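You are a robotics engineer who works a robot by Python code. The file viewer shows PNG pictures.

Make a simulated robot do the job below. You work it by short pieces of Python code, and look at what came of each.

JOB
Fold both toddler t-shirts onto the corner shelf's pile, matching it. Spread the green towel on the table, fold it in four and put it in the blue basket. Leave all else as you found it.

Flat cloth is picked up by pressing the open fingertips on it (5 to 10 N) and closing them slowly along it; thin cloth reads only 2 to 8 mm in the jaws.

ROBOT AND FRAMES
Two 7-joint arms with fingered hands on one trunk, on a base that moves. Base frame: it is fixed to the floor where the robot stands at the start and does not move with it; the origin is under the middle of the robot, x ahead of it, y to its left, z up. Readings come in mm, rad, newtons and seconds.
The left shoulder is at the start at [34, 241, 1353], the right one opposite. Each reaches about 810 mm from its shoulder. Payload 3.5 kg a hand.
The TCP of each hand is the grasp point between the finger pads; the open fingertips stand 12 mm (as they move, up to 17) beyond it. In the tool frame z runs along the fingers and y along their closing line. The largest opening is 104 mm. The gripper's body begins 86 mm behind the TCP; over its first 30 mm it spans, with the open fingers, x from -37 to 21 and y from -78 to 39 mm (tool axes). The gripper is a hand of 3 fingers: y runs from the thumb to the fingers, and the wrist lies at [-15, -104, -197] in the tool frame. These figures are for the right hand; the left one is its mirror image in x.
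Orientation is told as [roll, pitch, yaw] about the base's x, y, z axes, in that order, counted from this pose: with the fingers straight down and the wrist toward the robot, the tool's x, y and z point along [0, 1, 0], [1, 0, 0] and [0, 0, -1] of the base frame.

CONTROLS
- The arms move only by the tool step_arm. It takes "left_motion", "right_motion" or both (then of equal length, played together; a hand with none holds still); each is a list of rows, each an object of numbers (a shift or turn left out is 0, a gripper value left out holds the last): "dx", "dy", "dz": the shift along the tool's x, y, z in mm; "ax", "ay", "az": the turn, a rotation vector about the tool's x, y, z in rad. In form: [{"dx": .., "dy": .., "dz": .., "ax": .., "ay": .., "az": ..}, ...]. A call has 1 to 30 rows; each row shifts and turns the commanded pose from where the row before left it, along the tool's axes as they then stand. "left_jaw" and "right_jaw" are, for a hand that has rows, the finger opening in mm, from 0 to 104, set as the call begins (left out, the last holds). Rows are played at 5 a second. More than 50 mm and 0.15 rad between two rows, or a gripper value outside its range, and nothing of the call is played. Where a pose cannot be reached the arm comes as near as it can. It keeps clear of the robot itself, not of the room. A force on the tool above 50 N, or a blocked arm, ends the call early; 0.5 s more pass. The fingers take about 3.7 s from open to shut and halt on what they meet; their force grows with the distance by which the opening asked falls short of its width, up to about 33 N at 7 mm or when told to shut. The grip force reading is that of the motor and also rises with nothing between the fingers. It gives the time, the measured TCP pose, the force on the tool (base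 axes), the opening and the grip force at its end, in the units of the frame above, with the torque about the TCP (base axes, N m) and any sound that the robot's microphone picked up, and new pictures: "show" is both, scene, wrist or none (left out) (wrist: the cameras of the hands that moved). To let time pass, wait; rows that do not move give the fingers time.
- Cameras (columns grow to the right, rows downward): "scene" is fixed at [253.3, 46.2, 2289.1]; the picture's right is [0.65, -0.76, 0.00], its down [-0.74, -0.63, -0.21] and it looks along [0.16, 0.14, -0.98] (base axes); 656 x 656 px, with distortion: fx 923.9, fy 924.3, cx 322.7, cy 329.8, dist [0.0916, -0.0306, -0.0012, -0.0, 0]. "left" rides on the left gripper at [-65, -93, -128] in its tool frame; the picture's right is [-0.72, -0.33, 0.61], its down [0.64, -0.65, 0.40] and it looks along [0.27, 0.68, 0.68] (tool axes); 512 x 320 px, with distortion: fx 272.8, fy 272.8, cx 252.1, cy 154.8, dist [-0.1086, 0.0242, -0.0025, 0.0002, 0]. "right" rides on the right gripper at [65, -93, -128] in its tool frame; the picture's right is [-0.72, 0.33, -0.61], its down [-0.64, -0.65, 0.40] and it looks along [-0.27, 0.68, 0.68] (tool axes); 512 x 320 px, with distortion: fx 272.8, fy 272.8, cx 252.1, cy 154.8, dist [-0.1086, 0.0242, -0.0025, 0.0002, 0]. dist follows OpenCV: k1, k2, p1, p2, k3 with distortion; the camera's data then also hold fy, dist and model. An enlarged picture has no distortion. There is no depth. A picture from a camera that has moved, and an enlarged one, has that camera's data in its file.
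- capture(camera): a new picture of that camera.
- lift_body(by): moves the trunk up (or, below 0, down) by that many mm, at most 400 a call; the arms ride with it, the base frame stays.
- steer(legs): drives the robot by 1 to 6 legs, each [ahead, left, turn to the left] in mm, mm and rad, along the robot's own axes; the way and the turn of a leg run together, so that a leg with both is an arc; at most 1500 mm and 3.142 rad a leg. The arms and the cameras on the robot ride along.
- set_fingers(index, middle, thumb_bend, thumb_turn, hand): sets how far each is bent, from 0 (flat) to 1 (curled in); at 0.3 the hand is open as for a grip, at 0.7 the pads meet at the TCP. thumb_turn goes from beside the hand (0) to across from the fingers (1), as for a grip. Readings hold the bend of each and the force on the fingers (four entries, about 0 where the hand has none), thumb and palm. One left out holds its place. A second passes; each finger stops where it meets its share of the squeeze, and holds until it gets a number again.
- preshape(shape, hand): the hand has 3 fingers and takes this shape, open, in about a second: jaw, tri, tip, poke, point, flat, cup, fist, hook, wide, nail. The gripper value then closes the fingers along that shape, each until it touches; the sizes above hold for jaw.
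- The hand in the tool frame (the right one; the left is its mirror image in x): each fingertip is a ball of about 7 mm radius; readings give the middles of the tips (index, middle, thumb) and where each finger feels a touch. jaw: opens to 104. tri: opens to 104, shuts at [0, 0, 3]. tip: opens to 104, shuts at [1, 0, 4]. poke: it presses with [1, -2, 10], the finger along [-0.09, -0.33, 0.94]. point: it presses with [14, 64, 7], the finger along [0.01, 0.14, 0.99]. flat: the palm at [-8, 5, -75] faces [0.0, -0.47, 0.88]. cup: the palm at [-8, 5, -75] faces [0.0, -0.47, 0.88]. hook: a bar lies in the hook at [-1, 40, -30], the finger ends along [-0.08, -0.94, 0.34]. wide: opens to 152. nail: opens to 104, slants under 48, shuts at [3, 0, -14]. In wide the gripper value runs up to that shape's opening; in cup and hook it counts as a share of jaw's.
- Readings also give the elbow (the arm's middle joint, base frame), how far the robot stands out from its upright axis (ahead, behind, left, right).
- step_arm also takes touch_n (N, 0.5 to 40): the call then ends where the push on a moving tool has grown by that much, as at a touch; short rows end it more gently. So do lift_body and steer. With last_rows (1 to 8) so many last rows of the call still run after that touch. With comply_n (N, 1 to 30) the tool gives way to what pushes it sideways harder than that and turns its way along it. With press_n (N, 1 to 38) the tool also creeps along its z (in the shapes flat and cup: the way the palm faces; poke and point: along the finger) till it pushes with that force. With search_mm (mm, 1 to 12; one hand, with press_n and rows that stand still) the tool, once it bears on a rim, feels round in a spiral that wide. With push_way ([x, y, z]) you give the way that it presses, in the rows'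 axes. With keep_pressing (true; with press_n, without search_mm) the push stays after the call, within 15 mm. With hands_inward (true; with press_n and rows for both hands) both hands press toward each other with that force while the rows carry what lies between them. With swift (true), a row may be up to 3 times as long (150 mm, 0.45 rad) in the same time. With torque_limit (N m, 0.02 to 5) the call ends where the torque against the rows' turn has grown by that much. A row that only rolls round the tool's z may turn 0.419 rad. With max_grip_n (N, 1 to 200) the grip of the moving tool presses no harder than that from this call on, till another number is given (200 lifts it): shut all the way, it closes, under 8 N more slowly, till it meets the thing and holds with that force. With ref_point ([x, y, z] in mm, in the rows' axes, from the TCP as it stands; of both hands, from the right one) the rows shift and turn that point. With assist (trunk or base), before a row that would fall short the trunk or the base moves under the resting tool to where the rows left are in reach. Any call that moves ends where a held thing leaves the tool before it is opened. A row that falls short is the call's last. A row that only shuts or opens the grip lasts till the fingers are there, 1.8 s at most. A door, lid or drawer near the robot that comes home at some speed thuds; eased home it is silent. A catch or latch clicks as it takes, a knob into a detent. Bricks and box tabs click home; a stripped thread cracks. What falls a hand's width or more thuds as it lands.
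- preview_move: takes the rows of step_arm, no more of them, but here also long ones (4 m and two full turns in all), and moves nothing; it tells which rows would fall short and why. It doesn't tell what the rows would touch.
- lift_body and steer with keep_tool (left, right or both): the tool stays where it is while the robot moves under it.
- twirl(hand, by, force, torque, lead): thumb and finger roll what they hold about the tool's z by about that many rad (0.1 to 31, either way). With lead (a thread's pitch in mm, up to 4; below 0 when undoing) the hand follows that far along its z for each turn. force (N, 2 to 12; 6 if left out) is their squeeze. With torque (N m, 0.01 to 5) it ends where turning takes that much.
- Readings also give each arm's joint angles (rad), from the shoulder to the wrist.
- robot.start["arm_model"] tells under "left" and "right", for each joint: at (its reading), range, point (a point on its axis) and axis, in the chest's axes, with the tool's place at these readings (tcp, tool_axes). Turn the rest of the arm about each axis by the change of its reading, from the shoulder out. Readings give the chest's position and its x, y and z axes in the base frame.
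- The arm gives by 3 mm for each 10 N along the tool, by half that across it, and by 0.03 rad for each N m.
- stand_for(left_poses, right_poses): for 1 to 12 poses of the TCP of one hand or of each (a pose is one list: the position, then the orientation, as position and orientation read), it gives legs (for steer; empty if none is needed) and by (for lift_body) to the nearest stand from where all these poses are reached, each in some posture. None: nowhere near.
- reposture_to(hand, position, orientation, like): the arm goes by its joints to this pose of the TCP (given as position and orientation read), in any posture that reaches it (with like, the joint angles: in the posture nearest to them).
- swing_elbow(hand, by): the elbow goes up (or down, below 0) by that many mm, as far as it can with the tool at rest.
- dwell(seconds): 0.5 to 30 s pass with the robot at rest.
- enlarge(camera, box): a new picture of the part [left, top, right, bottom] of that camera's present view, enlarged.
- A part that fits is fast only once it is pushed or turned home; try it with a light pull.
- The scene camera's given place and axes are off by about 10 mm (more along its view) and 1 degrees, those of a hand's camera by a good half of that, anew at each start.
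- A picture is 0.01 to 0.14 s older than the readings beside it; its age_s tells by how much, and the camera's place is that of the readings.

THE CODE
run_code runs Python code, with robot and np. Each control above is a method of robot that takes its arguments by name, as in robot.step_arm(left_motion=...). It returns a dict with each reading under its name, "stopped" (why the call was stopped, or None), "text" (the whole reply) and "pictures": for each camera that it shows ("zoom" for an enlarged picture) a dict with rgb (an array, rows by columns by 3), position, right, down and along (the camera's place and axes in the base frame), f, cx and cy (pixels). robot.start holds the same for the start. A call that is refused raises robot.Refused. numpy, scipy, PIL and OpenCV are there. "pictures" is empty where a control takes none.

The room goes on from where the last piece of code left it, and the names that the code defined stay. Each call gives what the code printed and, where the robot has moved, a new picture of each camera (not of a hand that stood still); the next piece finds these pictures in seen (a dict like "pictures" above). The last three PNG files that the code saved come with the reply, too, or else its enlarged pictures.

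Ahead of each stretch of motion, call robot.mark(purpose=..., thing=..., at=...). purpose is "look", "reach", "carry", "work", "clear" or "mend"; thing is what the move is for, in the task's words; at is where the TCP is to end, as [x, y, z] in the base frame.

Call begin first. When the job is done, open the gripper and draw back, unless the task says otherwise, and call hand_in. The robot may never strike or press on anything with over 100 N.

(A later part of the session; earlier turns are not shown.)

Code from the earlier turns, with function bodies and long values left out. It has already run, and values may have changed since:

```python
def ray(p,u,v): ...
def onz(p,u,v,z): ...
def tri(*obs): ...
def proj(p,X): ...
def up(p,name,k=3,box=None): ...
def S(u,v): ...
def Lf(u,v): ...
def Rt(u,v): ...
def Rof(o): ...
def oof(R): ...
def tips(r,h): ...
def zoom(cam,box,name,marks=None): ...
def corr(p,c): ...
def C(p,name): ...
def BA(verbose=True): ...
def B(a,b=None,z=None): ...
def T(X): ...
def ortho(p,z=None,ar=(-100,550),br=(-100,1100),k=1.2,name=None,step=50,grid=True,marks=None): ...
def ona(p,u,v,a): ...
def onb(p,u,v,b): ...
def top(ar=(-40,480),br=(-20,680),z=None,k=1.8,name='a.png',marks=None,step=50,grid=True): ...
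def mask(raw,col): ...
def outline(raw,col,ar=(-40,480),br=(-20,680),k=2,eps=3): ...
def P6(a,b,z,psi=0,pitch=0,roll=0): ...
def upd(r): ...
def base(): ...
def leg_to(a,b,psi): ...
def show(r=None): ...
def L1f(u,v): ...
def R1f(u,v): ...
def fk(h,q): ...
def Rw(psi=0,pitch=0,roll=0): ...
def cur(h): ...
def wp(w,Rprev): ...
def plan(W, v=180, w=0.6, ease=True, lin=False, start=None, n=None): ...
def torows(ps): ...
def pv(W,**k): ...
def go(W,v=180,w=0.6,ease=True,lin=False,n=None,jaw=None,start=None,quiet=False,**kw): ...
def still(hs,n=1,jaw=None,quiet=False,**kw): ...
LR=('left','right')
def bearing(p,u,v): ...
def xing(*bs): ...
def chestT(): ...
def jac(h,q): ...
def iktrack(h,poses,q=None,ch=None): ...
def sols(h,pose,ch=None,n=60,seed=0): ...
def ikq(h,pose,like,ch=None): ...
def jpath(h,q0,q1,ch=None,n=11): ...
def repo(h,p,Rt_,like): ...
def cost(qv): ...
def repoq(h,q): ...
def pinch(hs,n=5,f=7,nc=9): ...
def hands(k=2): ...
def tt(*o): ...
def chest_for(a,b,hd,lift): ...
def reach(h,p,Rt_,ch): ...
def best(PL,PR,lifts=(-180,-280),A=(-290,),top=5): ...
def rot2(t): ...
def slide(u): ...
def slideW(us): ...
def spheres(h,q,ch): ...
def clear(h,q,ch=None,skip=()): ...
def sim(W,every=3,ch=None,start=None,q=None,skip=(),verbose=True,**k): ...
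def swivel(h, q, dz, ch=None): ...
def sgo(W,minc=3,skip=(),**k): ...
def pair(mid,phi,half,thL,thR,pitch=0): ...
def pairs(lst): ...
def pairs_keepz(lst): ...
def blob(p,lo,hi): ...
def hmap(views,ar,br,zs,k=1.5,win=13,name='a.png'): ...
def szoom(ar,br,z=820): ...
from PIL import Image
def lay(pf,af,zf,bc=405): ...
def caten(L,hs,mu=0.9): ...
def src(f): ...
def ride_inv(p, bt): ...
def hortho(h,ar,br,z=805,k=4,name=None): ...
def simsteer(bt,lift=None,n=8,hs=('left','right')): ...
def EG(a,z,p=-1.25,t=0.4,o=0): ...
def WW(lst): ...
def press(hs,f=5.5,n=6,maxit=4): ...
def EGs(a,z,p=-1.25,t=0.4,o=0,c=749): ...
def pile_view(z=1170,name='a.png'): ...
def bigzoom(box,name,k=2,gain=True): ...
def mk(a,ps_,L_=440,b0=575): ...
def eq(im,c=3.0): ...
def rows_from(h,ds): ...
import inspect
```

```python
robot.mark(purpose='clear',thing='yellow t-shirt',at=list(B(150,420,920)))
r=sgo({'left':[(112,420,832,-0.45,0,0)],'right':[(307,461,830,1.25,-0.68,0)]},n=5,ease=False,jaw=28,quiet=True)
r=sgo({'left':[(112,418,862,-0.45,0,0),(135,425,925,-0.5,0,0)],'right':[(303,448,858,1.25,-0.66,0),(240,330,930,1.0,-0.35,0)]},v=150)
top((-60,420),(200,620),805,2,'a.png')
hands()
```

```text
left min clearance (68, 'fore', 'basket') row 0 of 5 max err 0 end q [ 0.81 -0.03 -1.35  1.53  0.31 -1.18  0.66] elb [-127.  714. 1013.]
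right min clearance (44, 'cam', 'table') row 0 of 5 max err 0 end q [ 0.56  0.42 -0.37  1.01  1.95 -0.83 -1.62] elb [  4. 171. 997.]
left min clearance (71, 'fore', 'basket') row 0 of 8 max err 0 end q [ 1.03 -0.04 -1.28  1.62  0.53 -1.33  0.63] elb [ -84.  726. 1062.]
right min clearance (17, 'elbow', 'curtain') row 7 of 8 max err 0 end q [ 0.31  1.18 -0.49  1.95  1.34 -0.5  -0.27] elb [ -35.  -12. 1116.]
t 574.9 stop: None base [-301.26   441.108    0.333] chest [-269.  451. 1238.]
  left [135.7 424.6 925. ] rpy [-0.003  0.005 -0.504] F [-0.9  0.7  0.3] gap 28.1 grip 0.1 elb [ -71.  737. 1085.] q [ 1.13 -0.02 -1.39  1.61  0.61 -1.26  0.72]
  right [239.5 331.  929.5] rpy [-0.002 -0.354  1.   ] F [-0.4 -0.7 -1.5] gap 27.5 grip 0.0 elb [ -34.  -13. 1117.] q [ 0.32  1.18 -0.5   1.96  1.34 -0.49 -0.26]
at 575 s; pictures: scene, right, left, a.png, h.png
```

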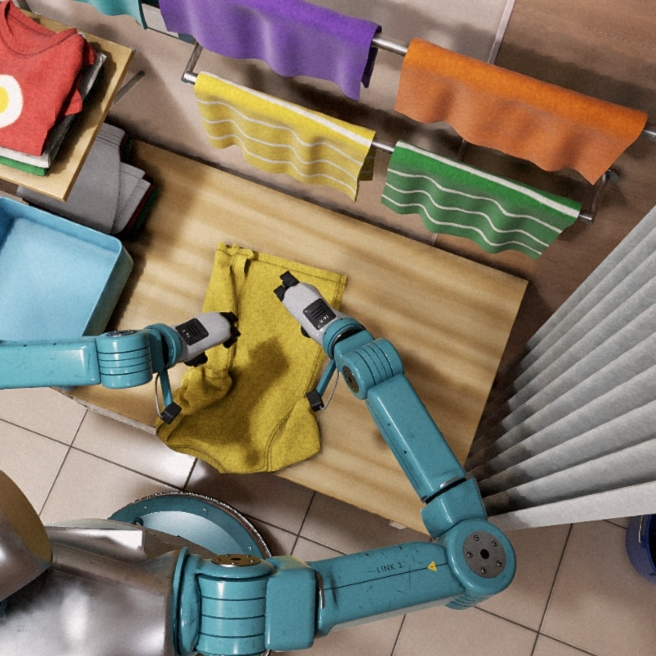

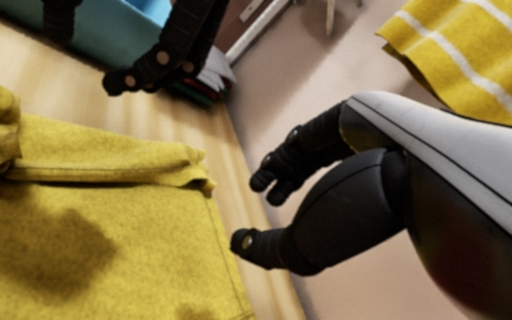

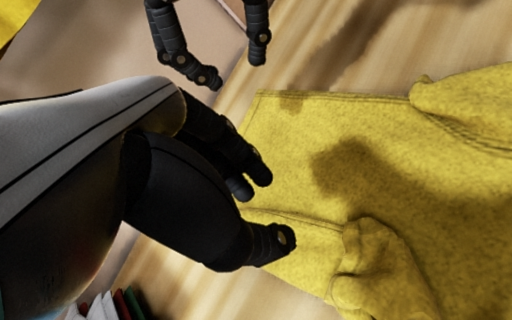

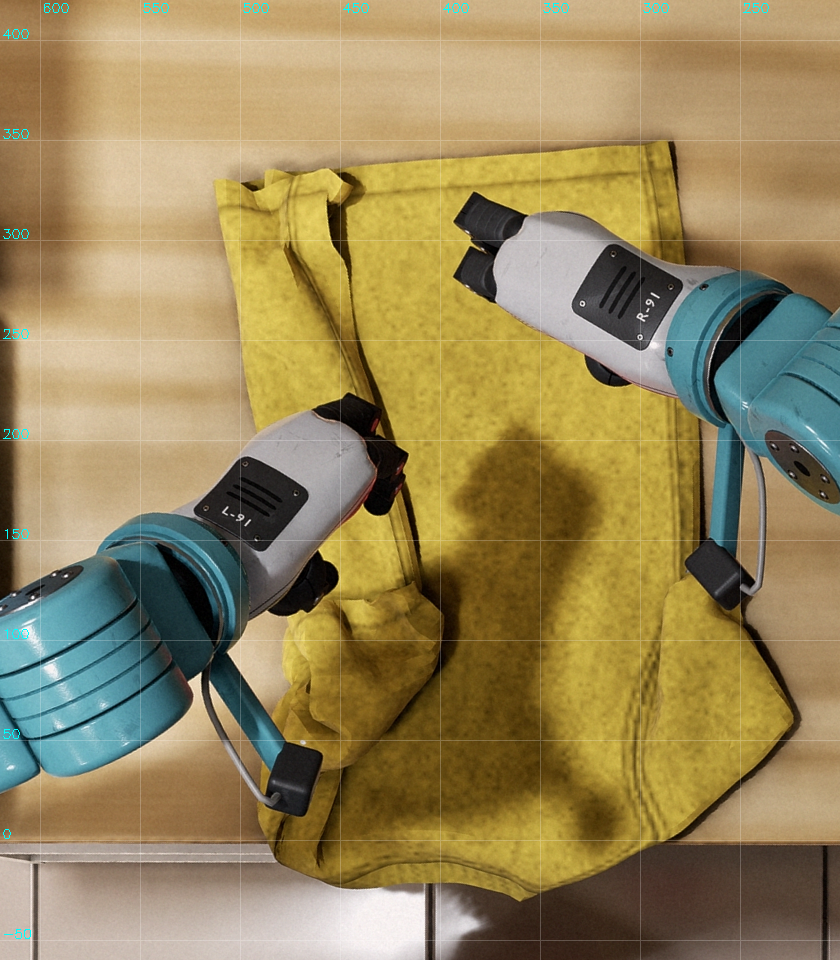

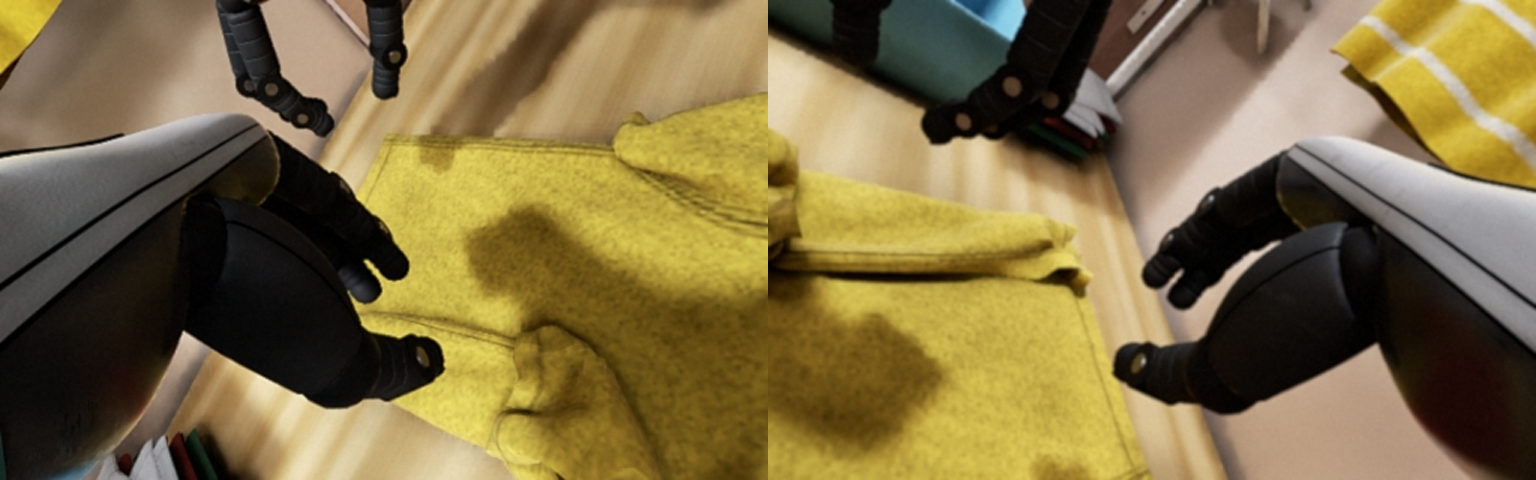

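```python
z=robot.enlarge(camera='left',box=[372,20,512,180])['pictures']['zoom']; Image.fromarray(eq(z['rgb'],2)).save('a.png')
bigzoom([255,370,355,480],'b.png',1.3)
bigzoom([150,330,260,470],'c.png',1.3)
```

```text
at 575 s; pictures: a.png, b.png, c.png
```

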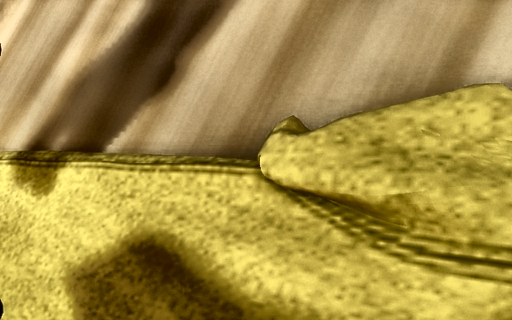

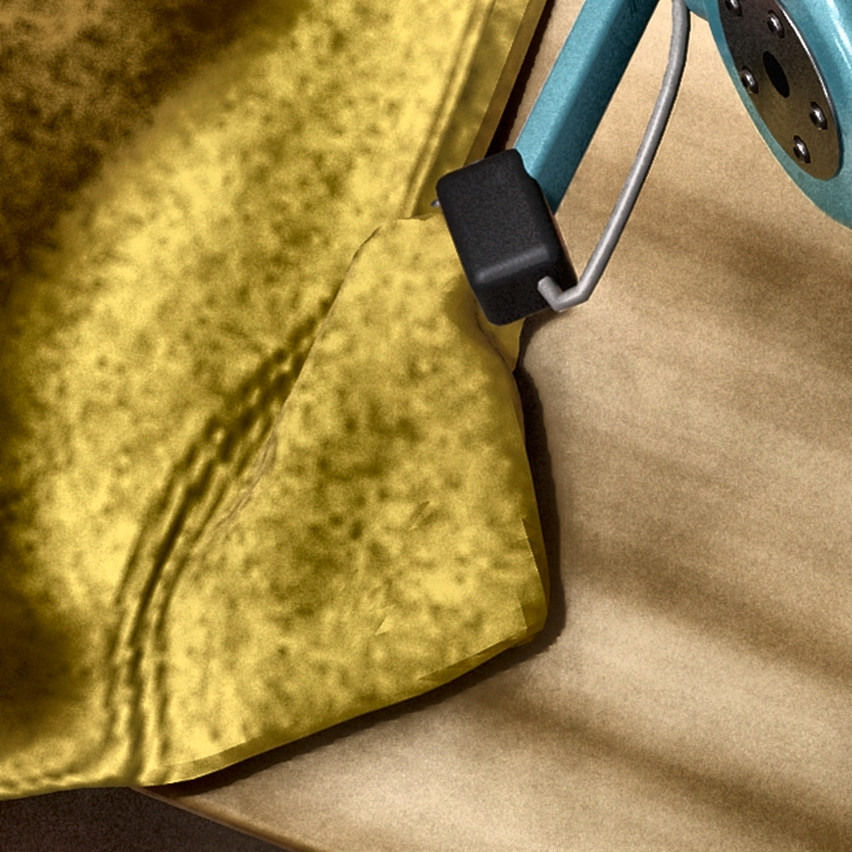

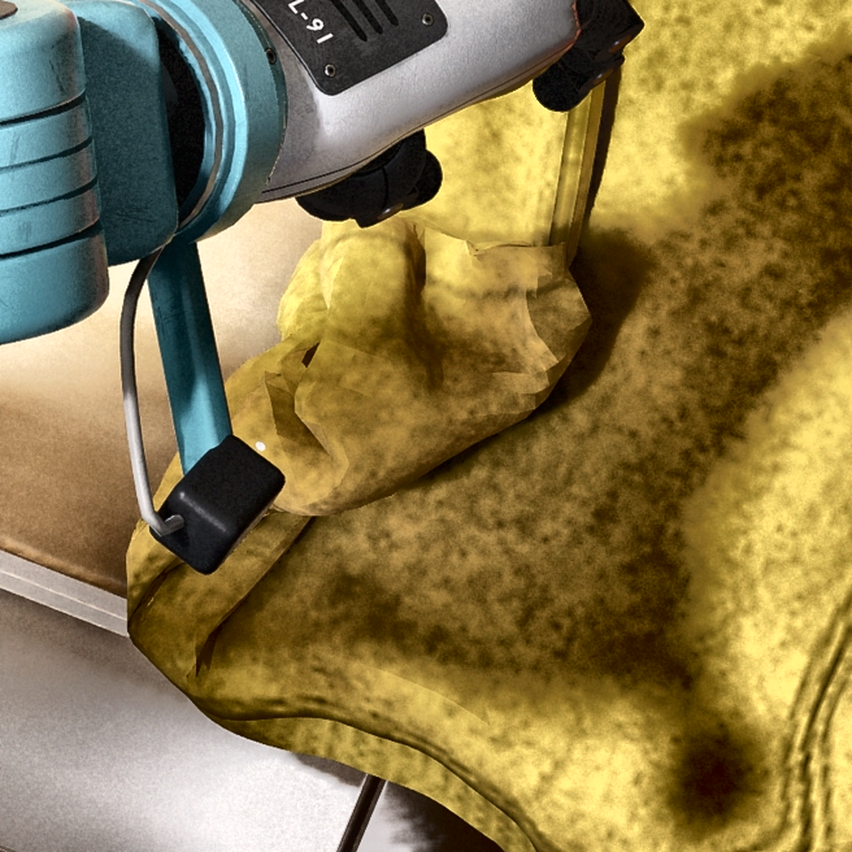

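```python
bt=(-300,415,-0.25)
q,ch=simsteer(bt)
W={'left':[(250,360,905,-0.9,-0.1,0),(318,296,845,-1.1,0,0),(322,294,822,-1.1,0,0)],'right':[(130,262,915,0.85,-0.1,0),(84,251,850,0.8,0,0),(82,250,828,0.8,0,0)]}
res=sim(W,every=3,ch=ch,q=q)
```

```text
left min (104, 'fore', 'shelf') elb [  46.  765. 1085.] err 0 q [ 0.96  0.74 -1.22  2.27  0.49 -1.47  1.11]
right min (28, 'elbow', 'curtain') elb [ -87.   60. 1049.] err 0 q [ 0.95  0.25 -0.91  1.35  1.28 -0.87 -0.62]
left min clearance (29, 'wrist', 'towelY') row 8 of 9 max err 0 end q [ 1.2   0.09 -1.28  0.63  1.38 -0.72 -0.47] elb [  82.  564. 1102.]
   0 [136. 425. 925.] elb [  46.  765. 1085.] q [ 0.96  0.74 -1.22  2.27  0.49 -1.47  1.11] err 0 0.0 (104, 'fore', 'shelf')
   3 [212. 385. 916.] elb [  63.  746. 1096.] q [ 1.06  0.69 -1.23  1.93  0.65 -1.09  0.73] err 0 0.0 (65, 'fore', 'shelf')
   6 [287. 326. 885.] elb [  91.  667. 1107.] q [ 1.19  0.43 -1.31  1.34  1.02 -0.81  0.17] err 0 0.0 (31, 'fore', 'shelf')
   9 [322. 294. 822.] elb [  82.  564. 1102.] q [ 1.2   0.09 -1.28  0.63  1.38 -0.72 -0.47] err 0 0.0 (34, 'wrist', 'towelY')
right min clearance (72, 'fore', 'curtain') row 2 of 9 max err 0 end q [ 0.66  0.61 -1.03  1.91  0.79 -1.02 -0.03] elb [-193.  -17. 1020.]
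   0 [239. 331. 930.] elb [ -87.   60. 1049.] q [ 0.95  0.25 -0.91  1.35  1.28 -0.87 -0.62] err 0 0.0 (88, 'fore', 'curtain')
   3 [163. 278. 923.] elb [-136.   -2. 1045.] q [ 0.86  0.49 -0.93  1.77  1.08 -1.   -0.24] err 0 0.0 (74, 'fore', 'curtain')
   6 [103. 255. 893.] elb [-170.  -23. 1039.] q [ 0.77  0.6  -0.97  1.97  0.91 -1.1  -0.02] err 0 0.0 (98, 'fore', 'curtain')
   9 [ 82. 250. 828.] elb [-193.  -17. 1020.] q [ 0.66  0.61 -1.03  1.91  0.79 -1.02 -0.03] err 0 0.0 (94, 'hand', 'table')
at 575 s; pictures: none, as the robot has not moved
```

```python
robot.mark(purpose='reach',thing='yellow t-shirt',at=list(B(322,294,822)))
r=upd(robot.steer(legs=[leg_to(*bt)],keep_tool='both')); show()
W={'left':[(250,360,905,-0.9,-0.1,0),(318,297,852,-1.1,0,0),(323,295,828,-1.1,0,0)],'right':[(130,262,915,0.85,-0.1,0),(84,251,856,0.8,0,0),(82,250,834,0.8,0,0)]}
r=sgo(W,v=160,left_jaw=24,right_jaw=30)
top((-60,420),(150,570),805,2,'a.png')
hands()
```

```text
t 580.1 stop: None base [-303.064  415.702   -0.253] chest [-267.  403. 1240.]
  left [135.5 424.9 925. ] rpy [-0.005  0.002 -0.504] F [0.4 0.5 0.7] gap 28.1 grip 0.0 elb [  36.  766. 1085.] q [ 0.94  0.75 -1.2   2.25  0.49 -1.45  1.08]
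  right [240.2 330.5 929.1] rpy [ 0.    -0.354  1.   ] F [ 0.2  0.  -0.1] gap 27.5 grip 0.1 elb [ -90.   65. 1053.] q [ 0.95  0.22 -0.9   1.3   1.3  -0.87 -0.65]
left min clearance (27, 'wrist', 'towelY') row 9 of 10 max err 0 end q [ 1.2   0.06 -1.25  0.57  1.4  -0.73 -0.54] elb [  75.  556. 1107.]
right min clearance (75, 'fore', 'curtain') row 2 of 10 max err 0 end q [ 0.67  0.59 -1.03  1.89  0.8  -1.03 -0.03] elb [-194.  -16. 1023.]
t 582.5 stop: None base [-303.031  415.796   -0.253] chest [-267.  403. 1240.]
  left [322.8 294.5 828.4] rpy [-0.002 -0.003 -1.101] F [-0.3  0.9  0.2] gap 23.8 grip 0.1 elb [  74.  555. 1105.] q [ 1.19  0.06 -1.2   0.57  1.36 -0.74 -0.54]
  right [ 81.3 249.6 833.9] rpy [0.    0.    0.802] F [ 1.   0.3 -1. ] gap 29.0 grip 0.0 elb [-196.  -15. 1021.] q [ 0.66  0.59 -1.01  1.89  0.8  -1.04 -0.04]
at 583 s; pictures: scene, right, left, a.png, h.png
```

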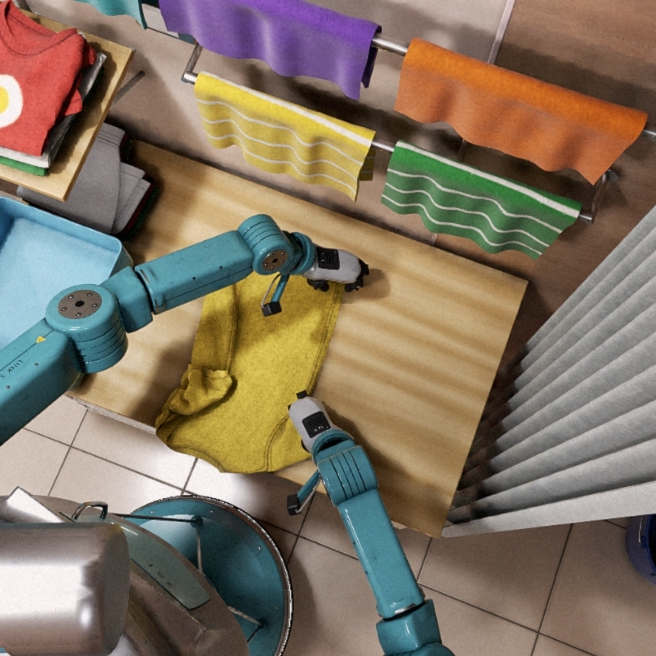

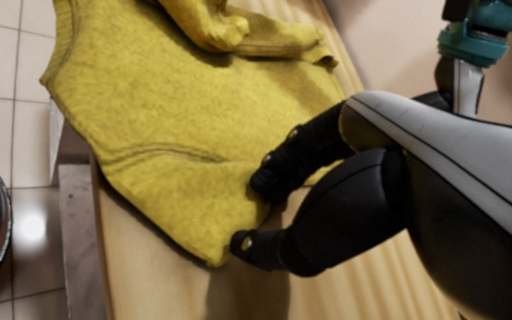

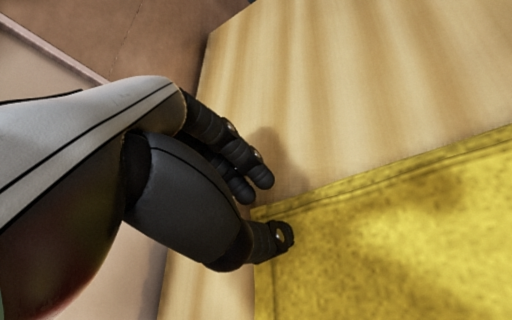

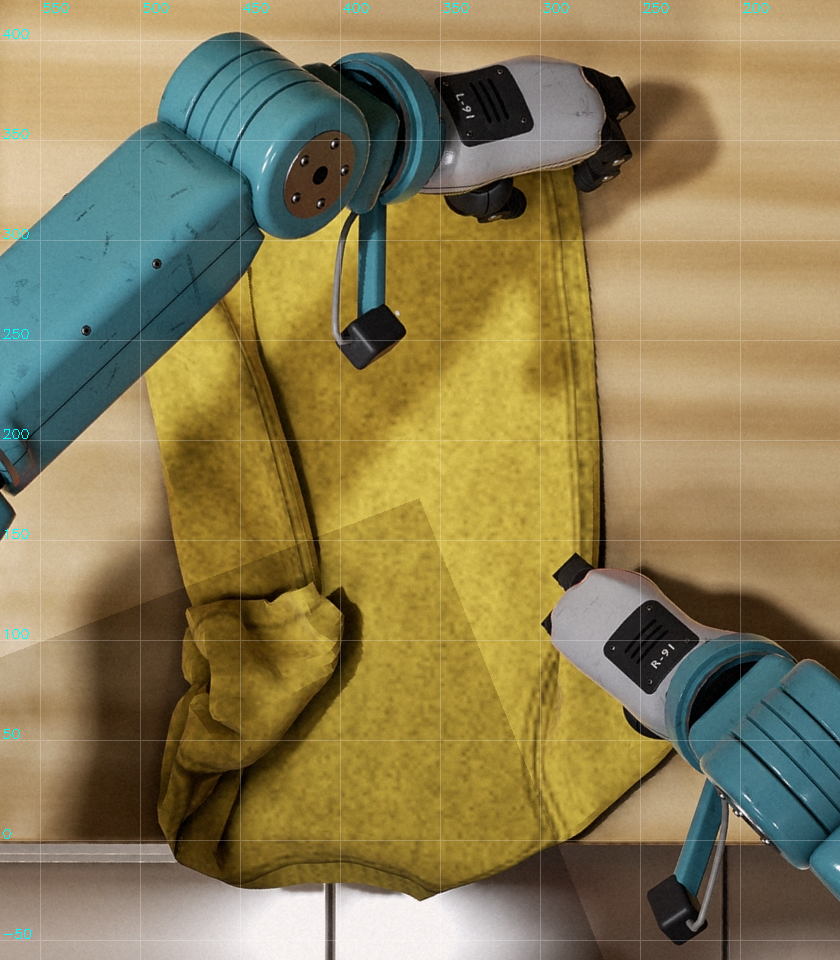

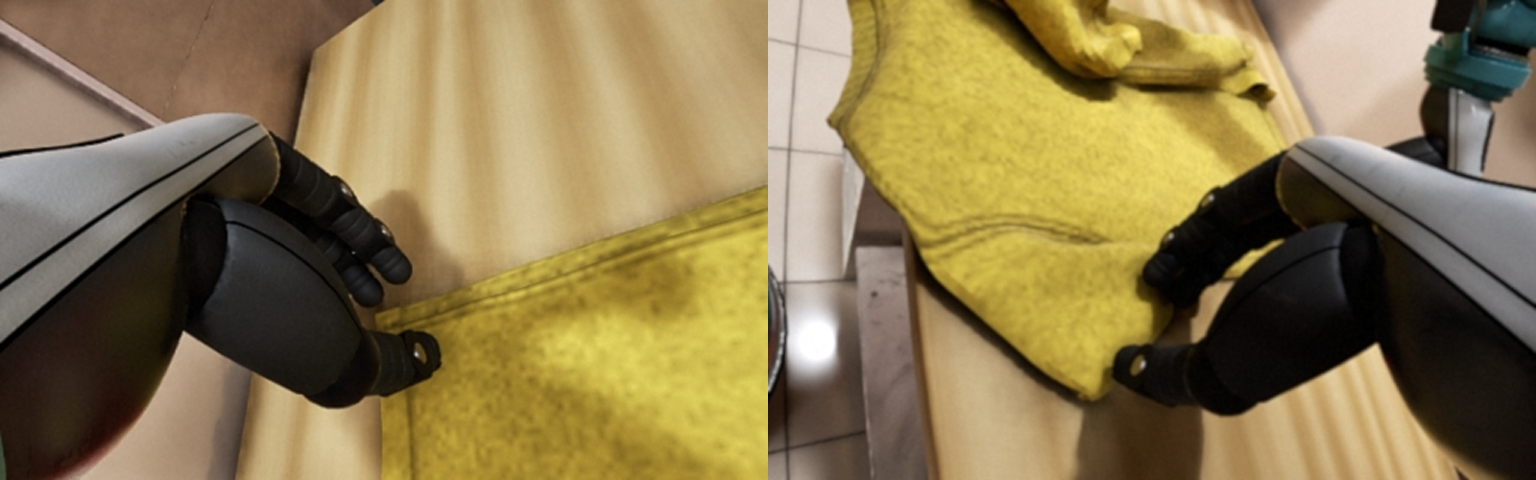

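```python
r=sgo({'left':[(323,295,820,-1.1,0,0)],'right':[(82,251,825,0.8,0,0)]},n=2,quiet=True)
r=pinch(LR)
hands()
```

```text
left min clearance (30, 'wrist', 'towelY') row 0 of 2 max err 0 end q [ 1.18  0.03 -1.19  0.51  1.38 -0.73 -0.59] elb [  71.  548. 1104.]
right min clearance (91, 'hand', 'table') row 2 of 2 max err 0 end q [ 0.65  0.58 -1.02  1.87  0.79 -1.02 -0.05] elb [-197.  -12. 1018.]
pressed [(812.4, 6.7), (813.8, 7.3)]
t 588.5 stop: None base [-303.031  415.796   -0.253] chest [-268.  404. 1240.]
  left [322.9 296.1 811.7] rpy [ 0.002  0.007 -1.099] F [-0.8  3.   6.8] gap 0.0 grip 33.1 elb [  66.  531. 1107.] q [ 1.18 -0.03 -1.16  0.38  1.41 -0.72 -0.69]
  right [ 82.5 251.8 812.9] rpy [-0.002  0.     0.802] F [-0.8  0.3  7.1] gap 0.0 grip 33.2 elb [-197.   -8. 1015.] q [ 0.64  0.56 -1.03  1.83  0.78 -0.98 -0.07]
left [[-5.7, -2.8, 2.7], [9.4, -4.3, 1.9], [-0.1, -12.8, 1.6]]
right [[5.4, -0.9, 2.3], [-10.8, -1.9, 3.0], [0.4, -14.8, 3.0]]
at 589 s; pictures: scene, right, left, h.png
```

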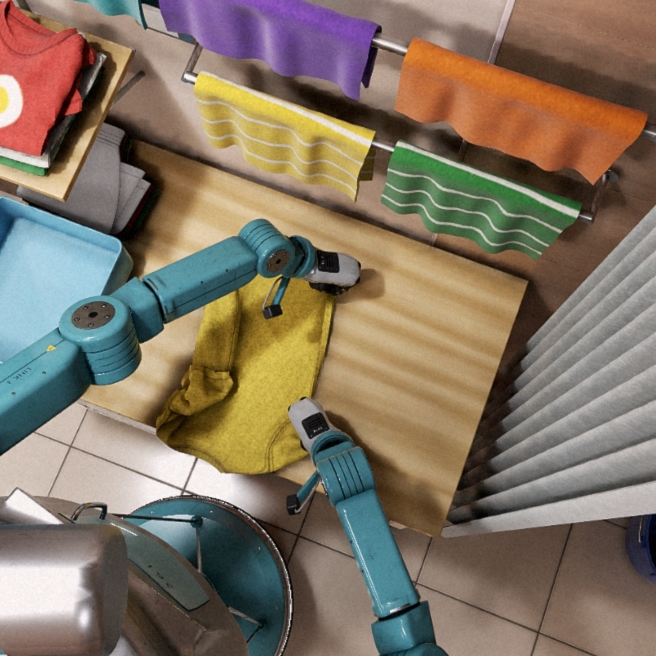

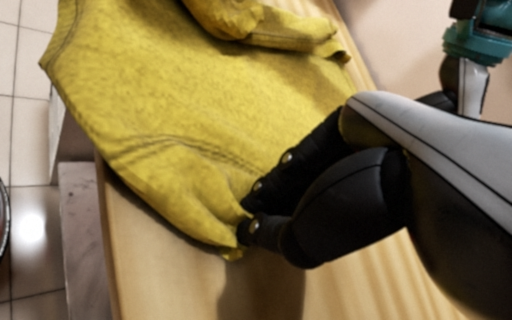

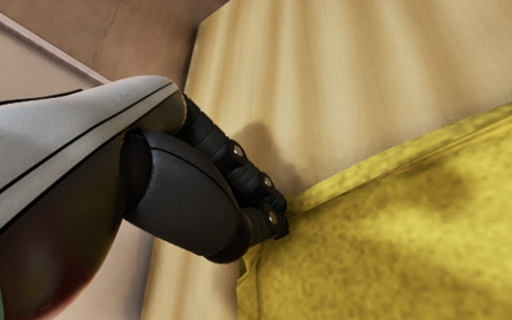

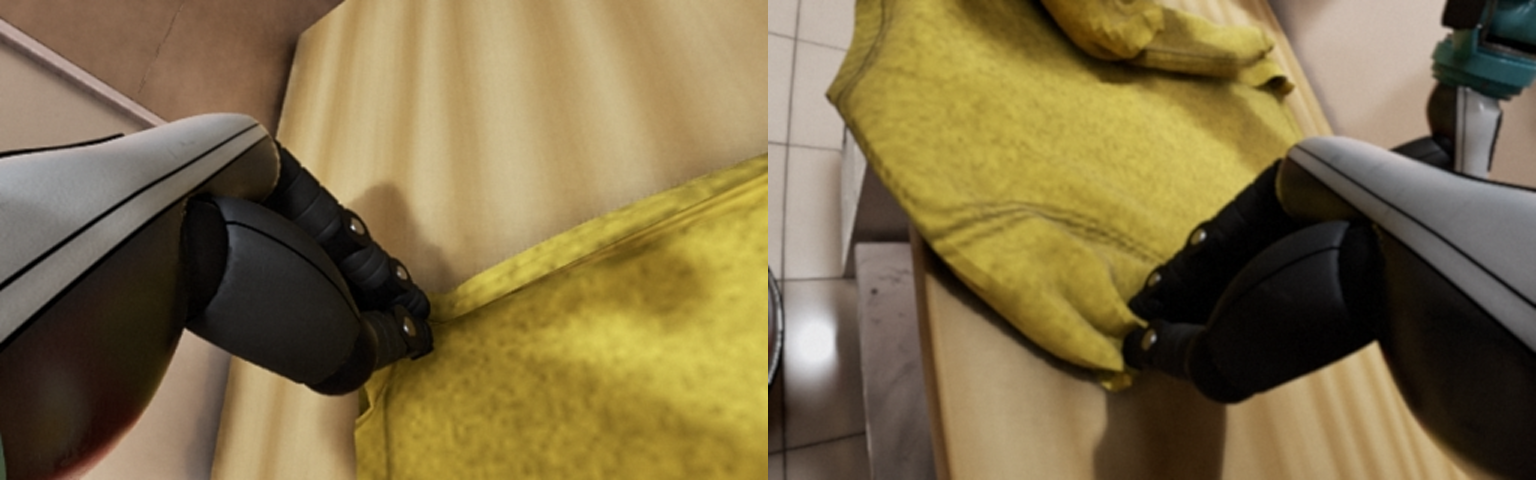

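```python
robot.mark(purpose='work',thing='yellow t-shirt',at=list(B(322,377,826)))
W={'left':[(323,303,838,-1.1,-0.1,0),(323,335,856,-1.1,-0.28,0),(323,364,848,-1.1,-0.42,0)],'right':[(82,266,855,0.8,0,0),(82,316,880,0.8,0,0),(82,362,865,0.8,0,0)]}
r=sgo(W,v=110)
top((-60,420),(180,600),805,2,'a.png')
hands()
```

```text
left min clearance (38, 'wrist', 'towelY') row 0 of 8 max err 0 end q [ 0.88  0.48 -0.98  1.12  1.63 -0.47 -0.86] elb [  41.  694. 1051.]
right min clearance (79, 'hand', 'table') row 0 of 8 max err 0 end q [ 0.72  0.29 -1.11  1.88  0.59 -1.23  0.18] elb [-148.   60. 1003.]
t 590.6 stop: None base [-303.031  415.796   -0.253] chest [-267.  403. 1240.]
  left [323.4 364.3 845. ] rpy [ 0.002 -0.426 -1.101] F [-4.8  0.3  0.2] gap 0.0 grip 33.8 elb [  39.  692. 1046.] q [ 0.86  0.47 -0.95  1.11  1.63 -0.48 -0.89]
  right [ 82.  361.6 861.7] rpy [0.    0.002 0.802] F [ 0.6  0.2 -0.7] gap 0.0 grip 33.4 elb [-148.   61. 1001.] q [ 0.71  0.29 -1.1   1.88  0.59 -1.22  0.17]
at 591 s; pictures: scene, right, left, a.png, h.png
```

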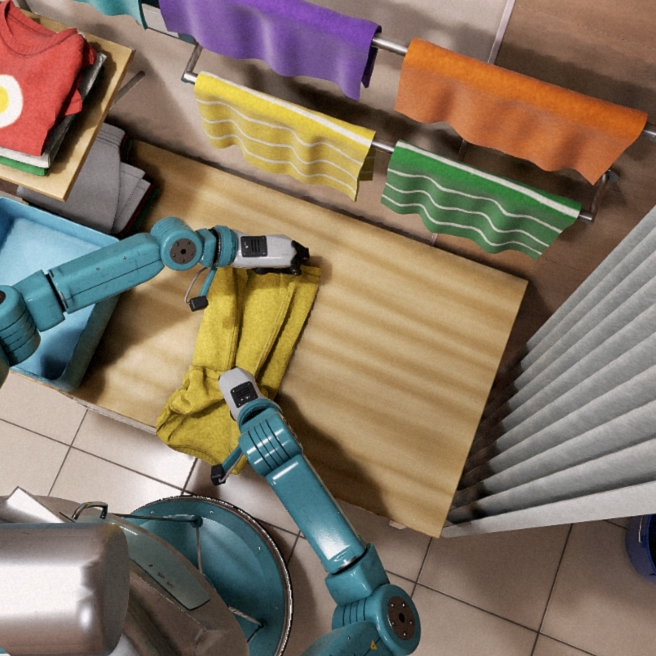

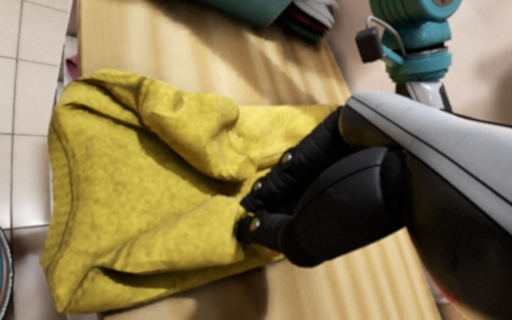

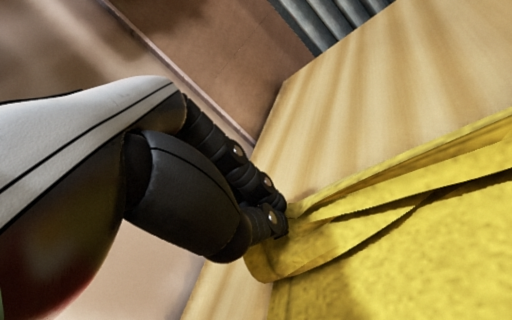

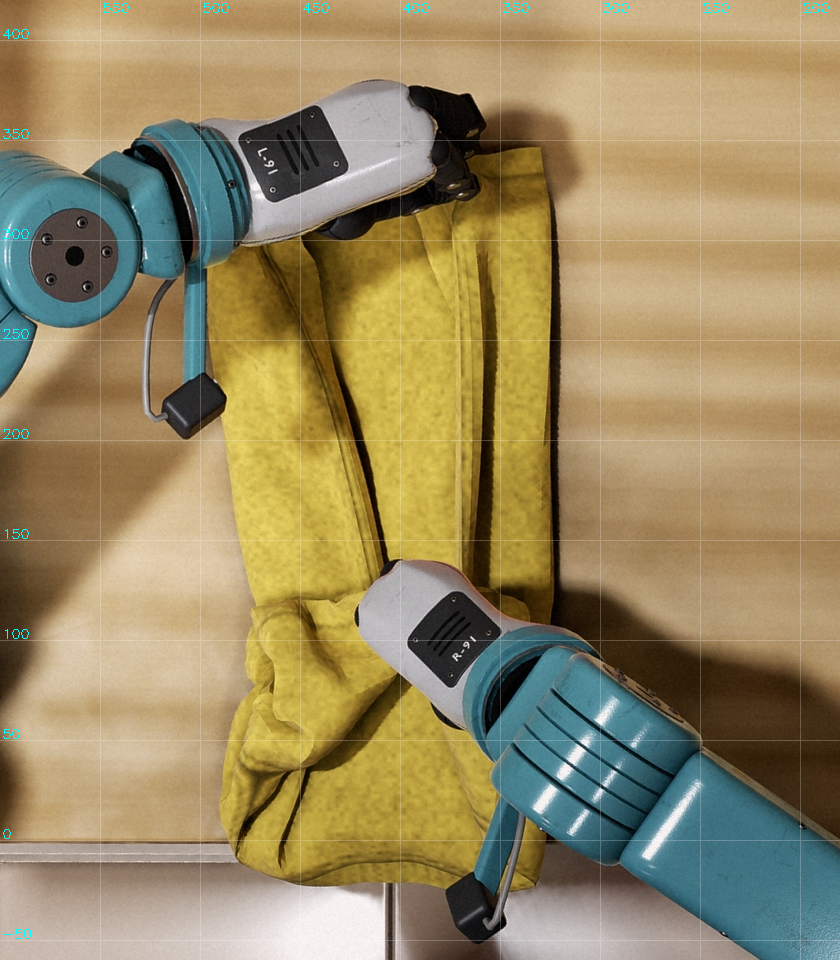

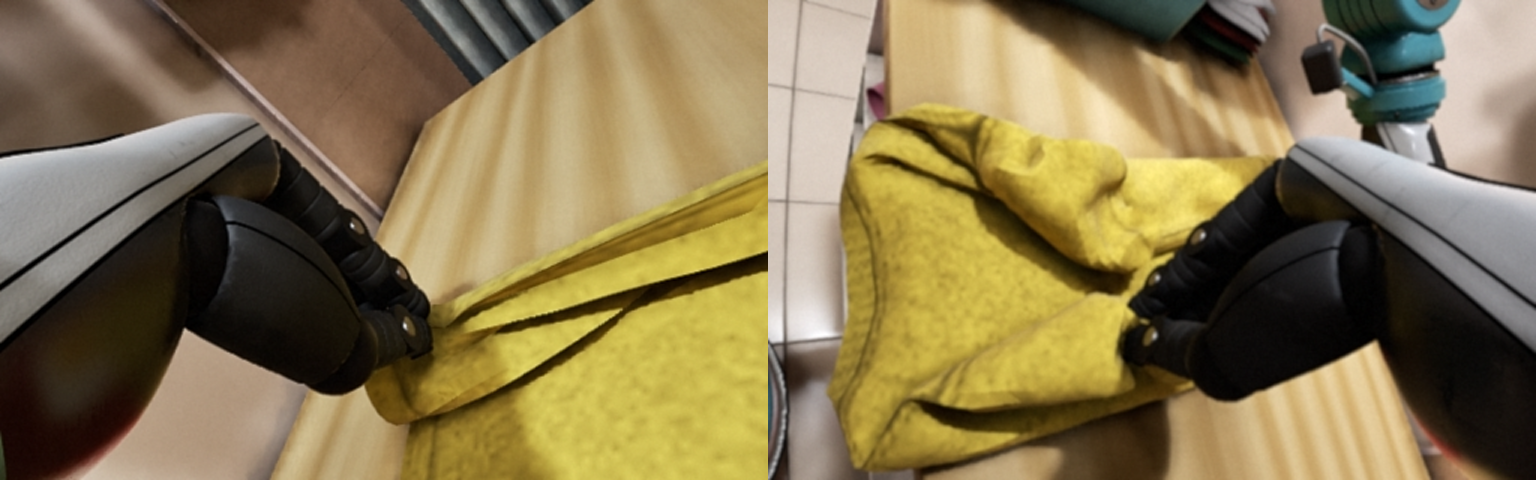

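```python
r=sgo({'left':[(323,381,838,-1.1,-0.45,0),(323,389,824,-1.1,-0.45,0)],'right':[(82,371,850,0.8,0,0),(82,375,831,0.8,0,0)]},v=70,quiet=True)
robot.mark(purpose='clear',thing='yellow t-shirt',at=list(B(200,470,930)))
r=sgo({'left':[(323,390,829,-1.1,-0.45,0)],'right':[(82,375,835,0.8,0,0)]},n=5,ease=False,jaw=28,quiet=True)
r=sgo({'left':[(320,398,856,-1.1,-0.45,0),(215,500,930,-0.8,-0.45,0)],'right':[(82,373,865,0.8,0,0),(70,300,930,0.65,-0.3,0)]},v=160)
top((-60,420),(180,600),805,2,'a.png')
hands()
```

```text
left min clearance (32, 'wrist', 'basket') row 4 of 4 max err 0 end q [ 0.79  0.47 -0.85  1.06  1.76 -0.51 -1.12] elb [  26.  698. 1033.]
right min clearance (97, 'hand', 'table') row 4 of 4 max err 0 end q [ 0.67  0.26 -1.14  1.79  0.53 -1.14  0.16] elb [-155.   74.  992.]
left min clearance (33, 'wrist', 'basket') row 0 of 5 max err 0 end q [ 0.79  0.48 -0.85  1.08  1.74 -0.52 -1.09] elb [  26.  701. 1035.]
right min clearance (97, 'hand', 'table') row 0 of 5 max err 0 end q [ 0.67  0.25 -1.13  1.8   0.53 -1.16  0.17] elb [-154.   74.  993.]
left min clearance (30, 'wrist', 'shelf') row 5 of 8 max err 0 end q [ 0.33  1.05 -0.62  2.11  0.56 -0.5   0.45] elb [ -67.  863. 1083.]
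right min clearance (102, 'hand', 'table') row 0 of 8 max err 0 end q [ 0.53  0.59 -0.91  2.25  0.49 -1.03  0.3 ] elb [-222.   -9. 1005.]
t 595.8 stop: None base [-302.937  415.763   -0.253] chest [-267.  403. 1240.]
  left [215.  500.5 930.3] rpy [-0.    -0.459 -0.797] F [-2.9 -0.5 -0.5] gap 28.6 grip 0.0 elb [ -71.  862. 1079.] q [ 0.3   1.04 -0.58  2.11  0.57 -0.5   0.43]
  right [ 70.3 299.7 929.7] rpy [ 0.005 -0.307  0.651] F [ 0.4  0.2 -0.7] gap 26.4 grip 0.0 elb [-224.   -9. 1005.] q [ 0.52  0.59 -0.9   2.25  0.5  -1.02  0.29]
at 596 s; pictures: scene, right, left, a.png, h.png
```

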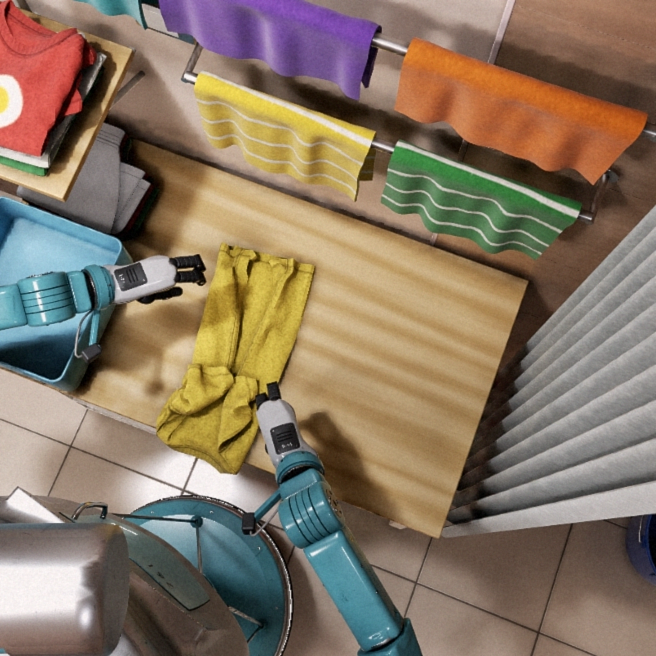

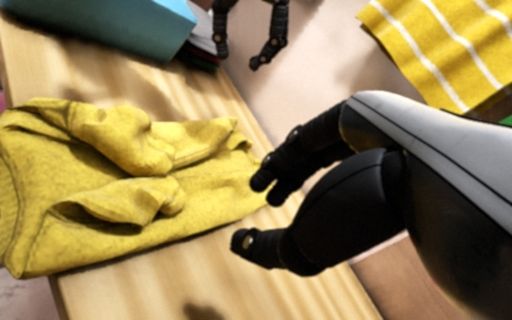

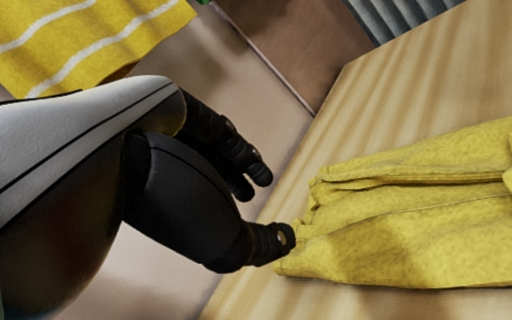

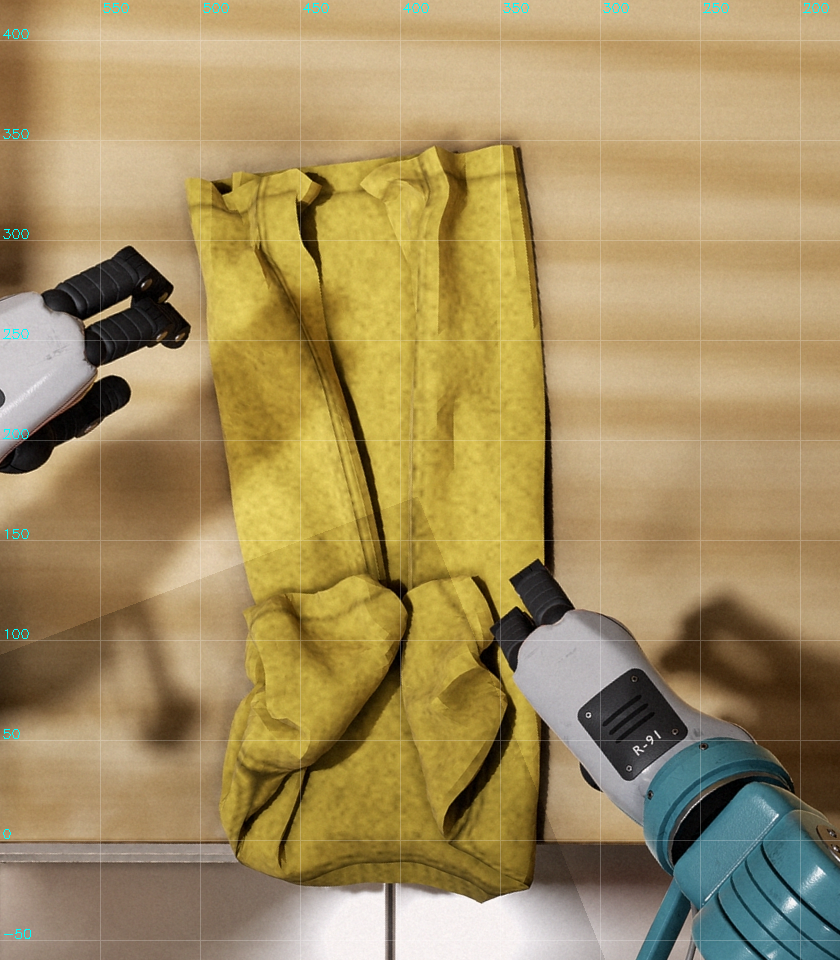

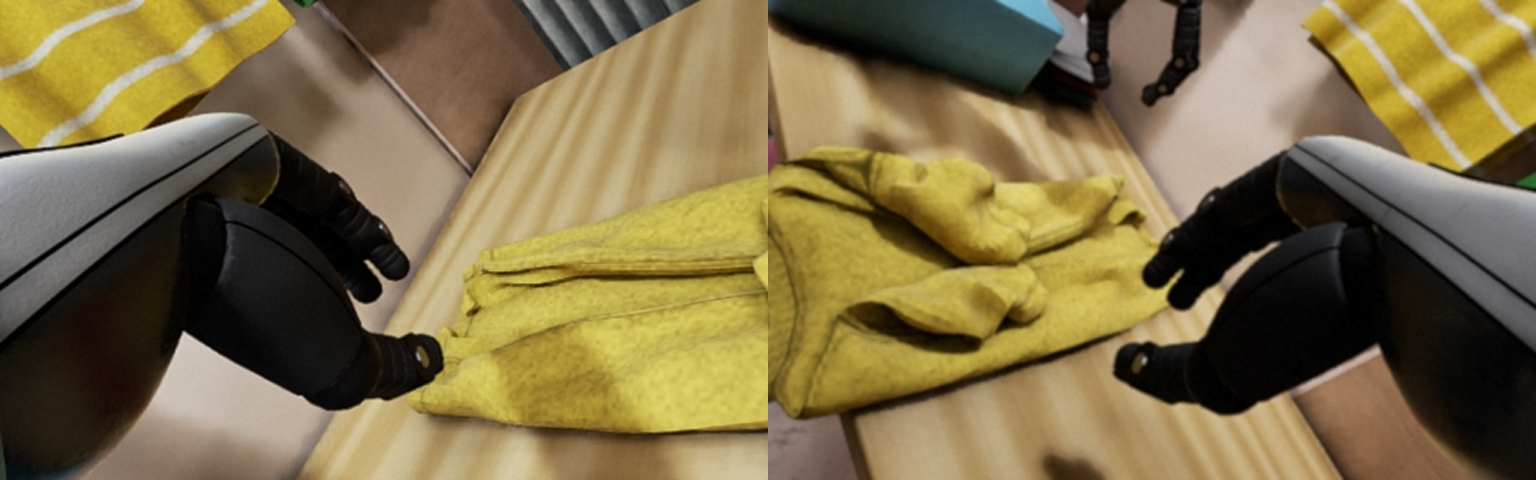

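```python
pr=robot.capture(camera='right')['pictures']['right']
zr=robot.enlarge(camera='right',box=[0,80,200,300])['pictures']['zoom']; Image.fromarray(zr['rgb']).save('a.png'); print(zr['rgb'].shape)
zs=robot.enlarge(camera='scene',box=[145,375,265,495])['pictures']['zoom']; Image.fromarray(zs['rgb']).save('b.png')
bl,br_=462,356
bt=(-418,409,0)
pre=EG(-45,925,-0.7,.45,22)
W={'left':[ride_inv(pre[0],bt)],'right':[ride_inv(pre[1],bt)]}
print(W)
res=sim(W,every=3)
```

```text
(320, 512, 3)
{'left': [(np.float64(76.96217477434317), np.float64(395.0104575454), 925, -0.7030000000000001, -0.7, 0)], 'right': [(np.float64(39.41573794795778), np.float64(249.7855799188644), 925, 0.197, -0.7, 0)]}
left min clearance (71, 'wrist', 'shelf') row 0 of 7 max err 0 end q [-0.28  0.43 -0.52  2.37 -0.32 -0.53  0.48] elb [-238.  762.  969.]
   0 [215. 501. 930.] elb [ -71.  862. 1078.] q [ 0.29  1.04 -0.58  2.11  0.57 -0.5   0.43] err 0 0.0 (71, 'wrist', 'shelf')
   3 [157. 457. 928.] elb [-127.  833. 1019.] q [ 0.02  0.81 -0.46  2.29  0.17 -0.59  0.53] err 0 0.0 (76, 'fore', 'basket')
   6 [ 88. 404. 925.] elb [-220.  773.  972.] q [-0.23  0.49 -0.51  2.37 -0.25 -0.56  0.49] err 0 0.0 (90, 'wrist', 'basket')
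   7 [ 77. 395. 925.] elb [-238.  762.  969.] q [-0.28  0.43 -0.52  2.37 -0.32 -0.53  0.48] err 0 0.0 (97, 'wrist', 'basket')
right min clearance (164, 'fore', 'curtain') row 0 of 7 max err 0 end q [-0.22  0.49 -0.6   2.37 -0.45 -0.57  0.64] elb [-402.   58.  971.]
   0 [ 70. 300. 930.] elb [-225.   -9. 1004.] q [ 0.52  0.59 -0.9   2.25  0.5  -1.02  0.29] err 0 0.0 (164, 'fore', 'curtain')
   3 [ 57. 279. 928.] elb [-295.   -2.  986.] q [ 0.24  0.62 -0.81  2.36  0.12 -0.88  0.44] err 0 0.0 (181, 'hand', 'table')
   6 [ 42. 254. 925.] elb [-387.   44.  971.] q [-0.16  0.53 -0.64  2.37 -0.37 -0.63  0.61] err 0 0.0 (168, 'hand', 'table')
   7 [ 39. 250. 925.] elb [-402.   58.  971.] q [-0.22  0.49 -0.6   2.37 -0.45 -0.57  0.64] err 0 0.0 (166, 'hand', 'table')
at 596 s; pictures: a.png, b.png
```

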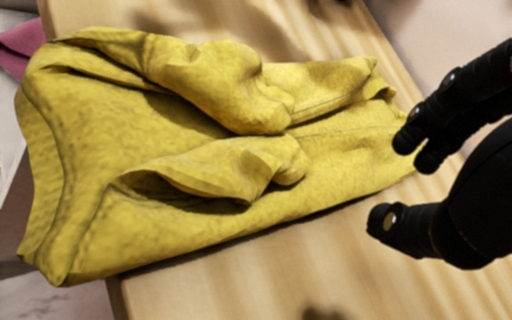

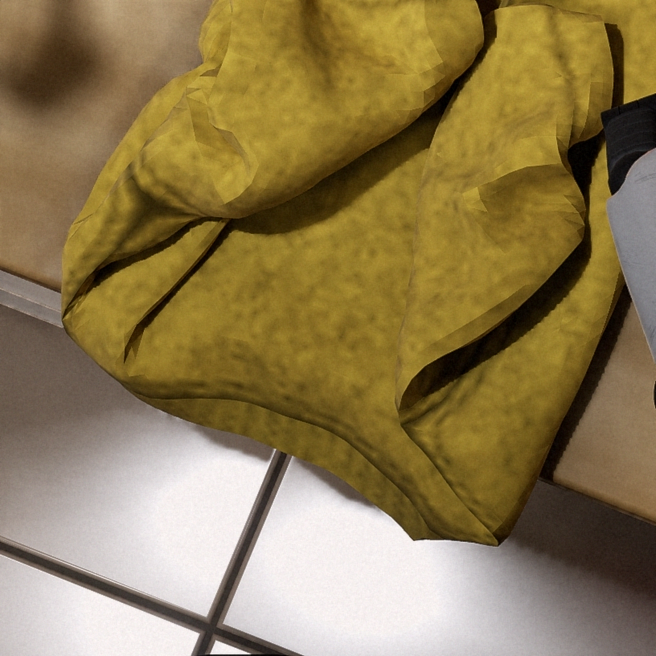

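```python
print(tt((zr,'right',55,286),(zs,'scene',499,545)))
print(tt((zr,'right',18,257),(zs,'scene',415,541)))
print(tt((zr,'right',47,42),(zs,'scene',62,322)))
print(tt((zr,'right',15,95),(zs,'scene',160,410)))
print(tt((zr,'right',43,68),(zs,'scene',125,362)))
print(tt((zr,'right',107,186),(zs,'scene',400,415)))
print(tt((zr,'right',248,203),(zs,'scene',583,235)))
```

```text
(array([-24., 335., 806.]), [0.1, 0.1])
(array([-30., 361., 782.]), [1.2, 1.2])
(array([ -8., 481., 805.]), [1.4, 1.4])
(array([-23., 445., 798.]), [0.1, 0.1])
(array([-13., 458., 807.]), [1.1, 1.1])
(array([  1., 376., 813.]), [0.1, 0.1])
(array([ 68., 345., 817.]), [0.4, 0.4])
at 596 s; pictures: none, as the robot has not moved
```

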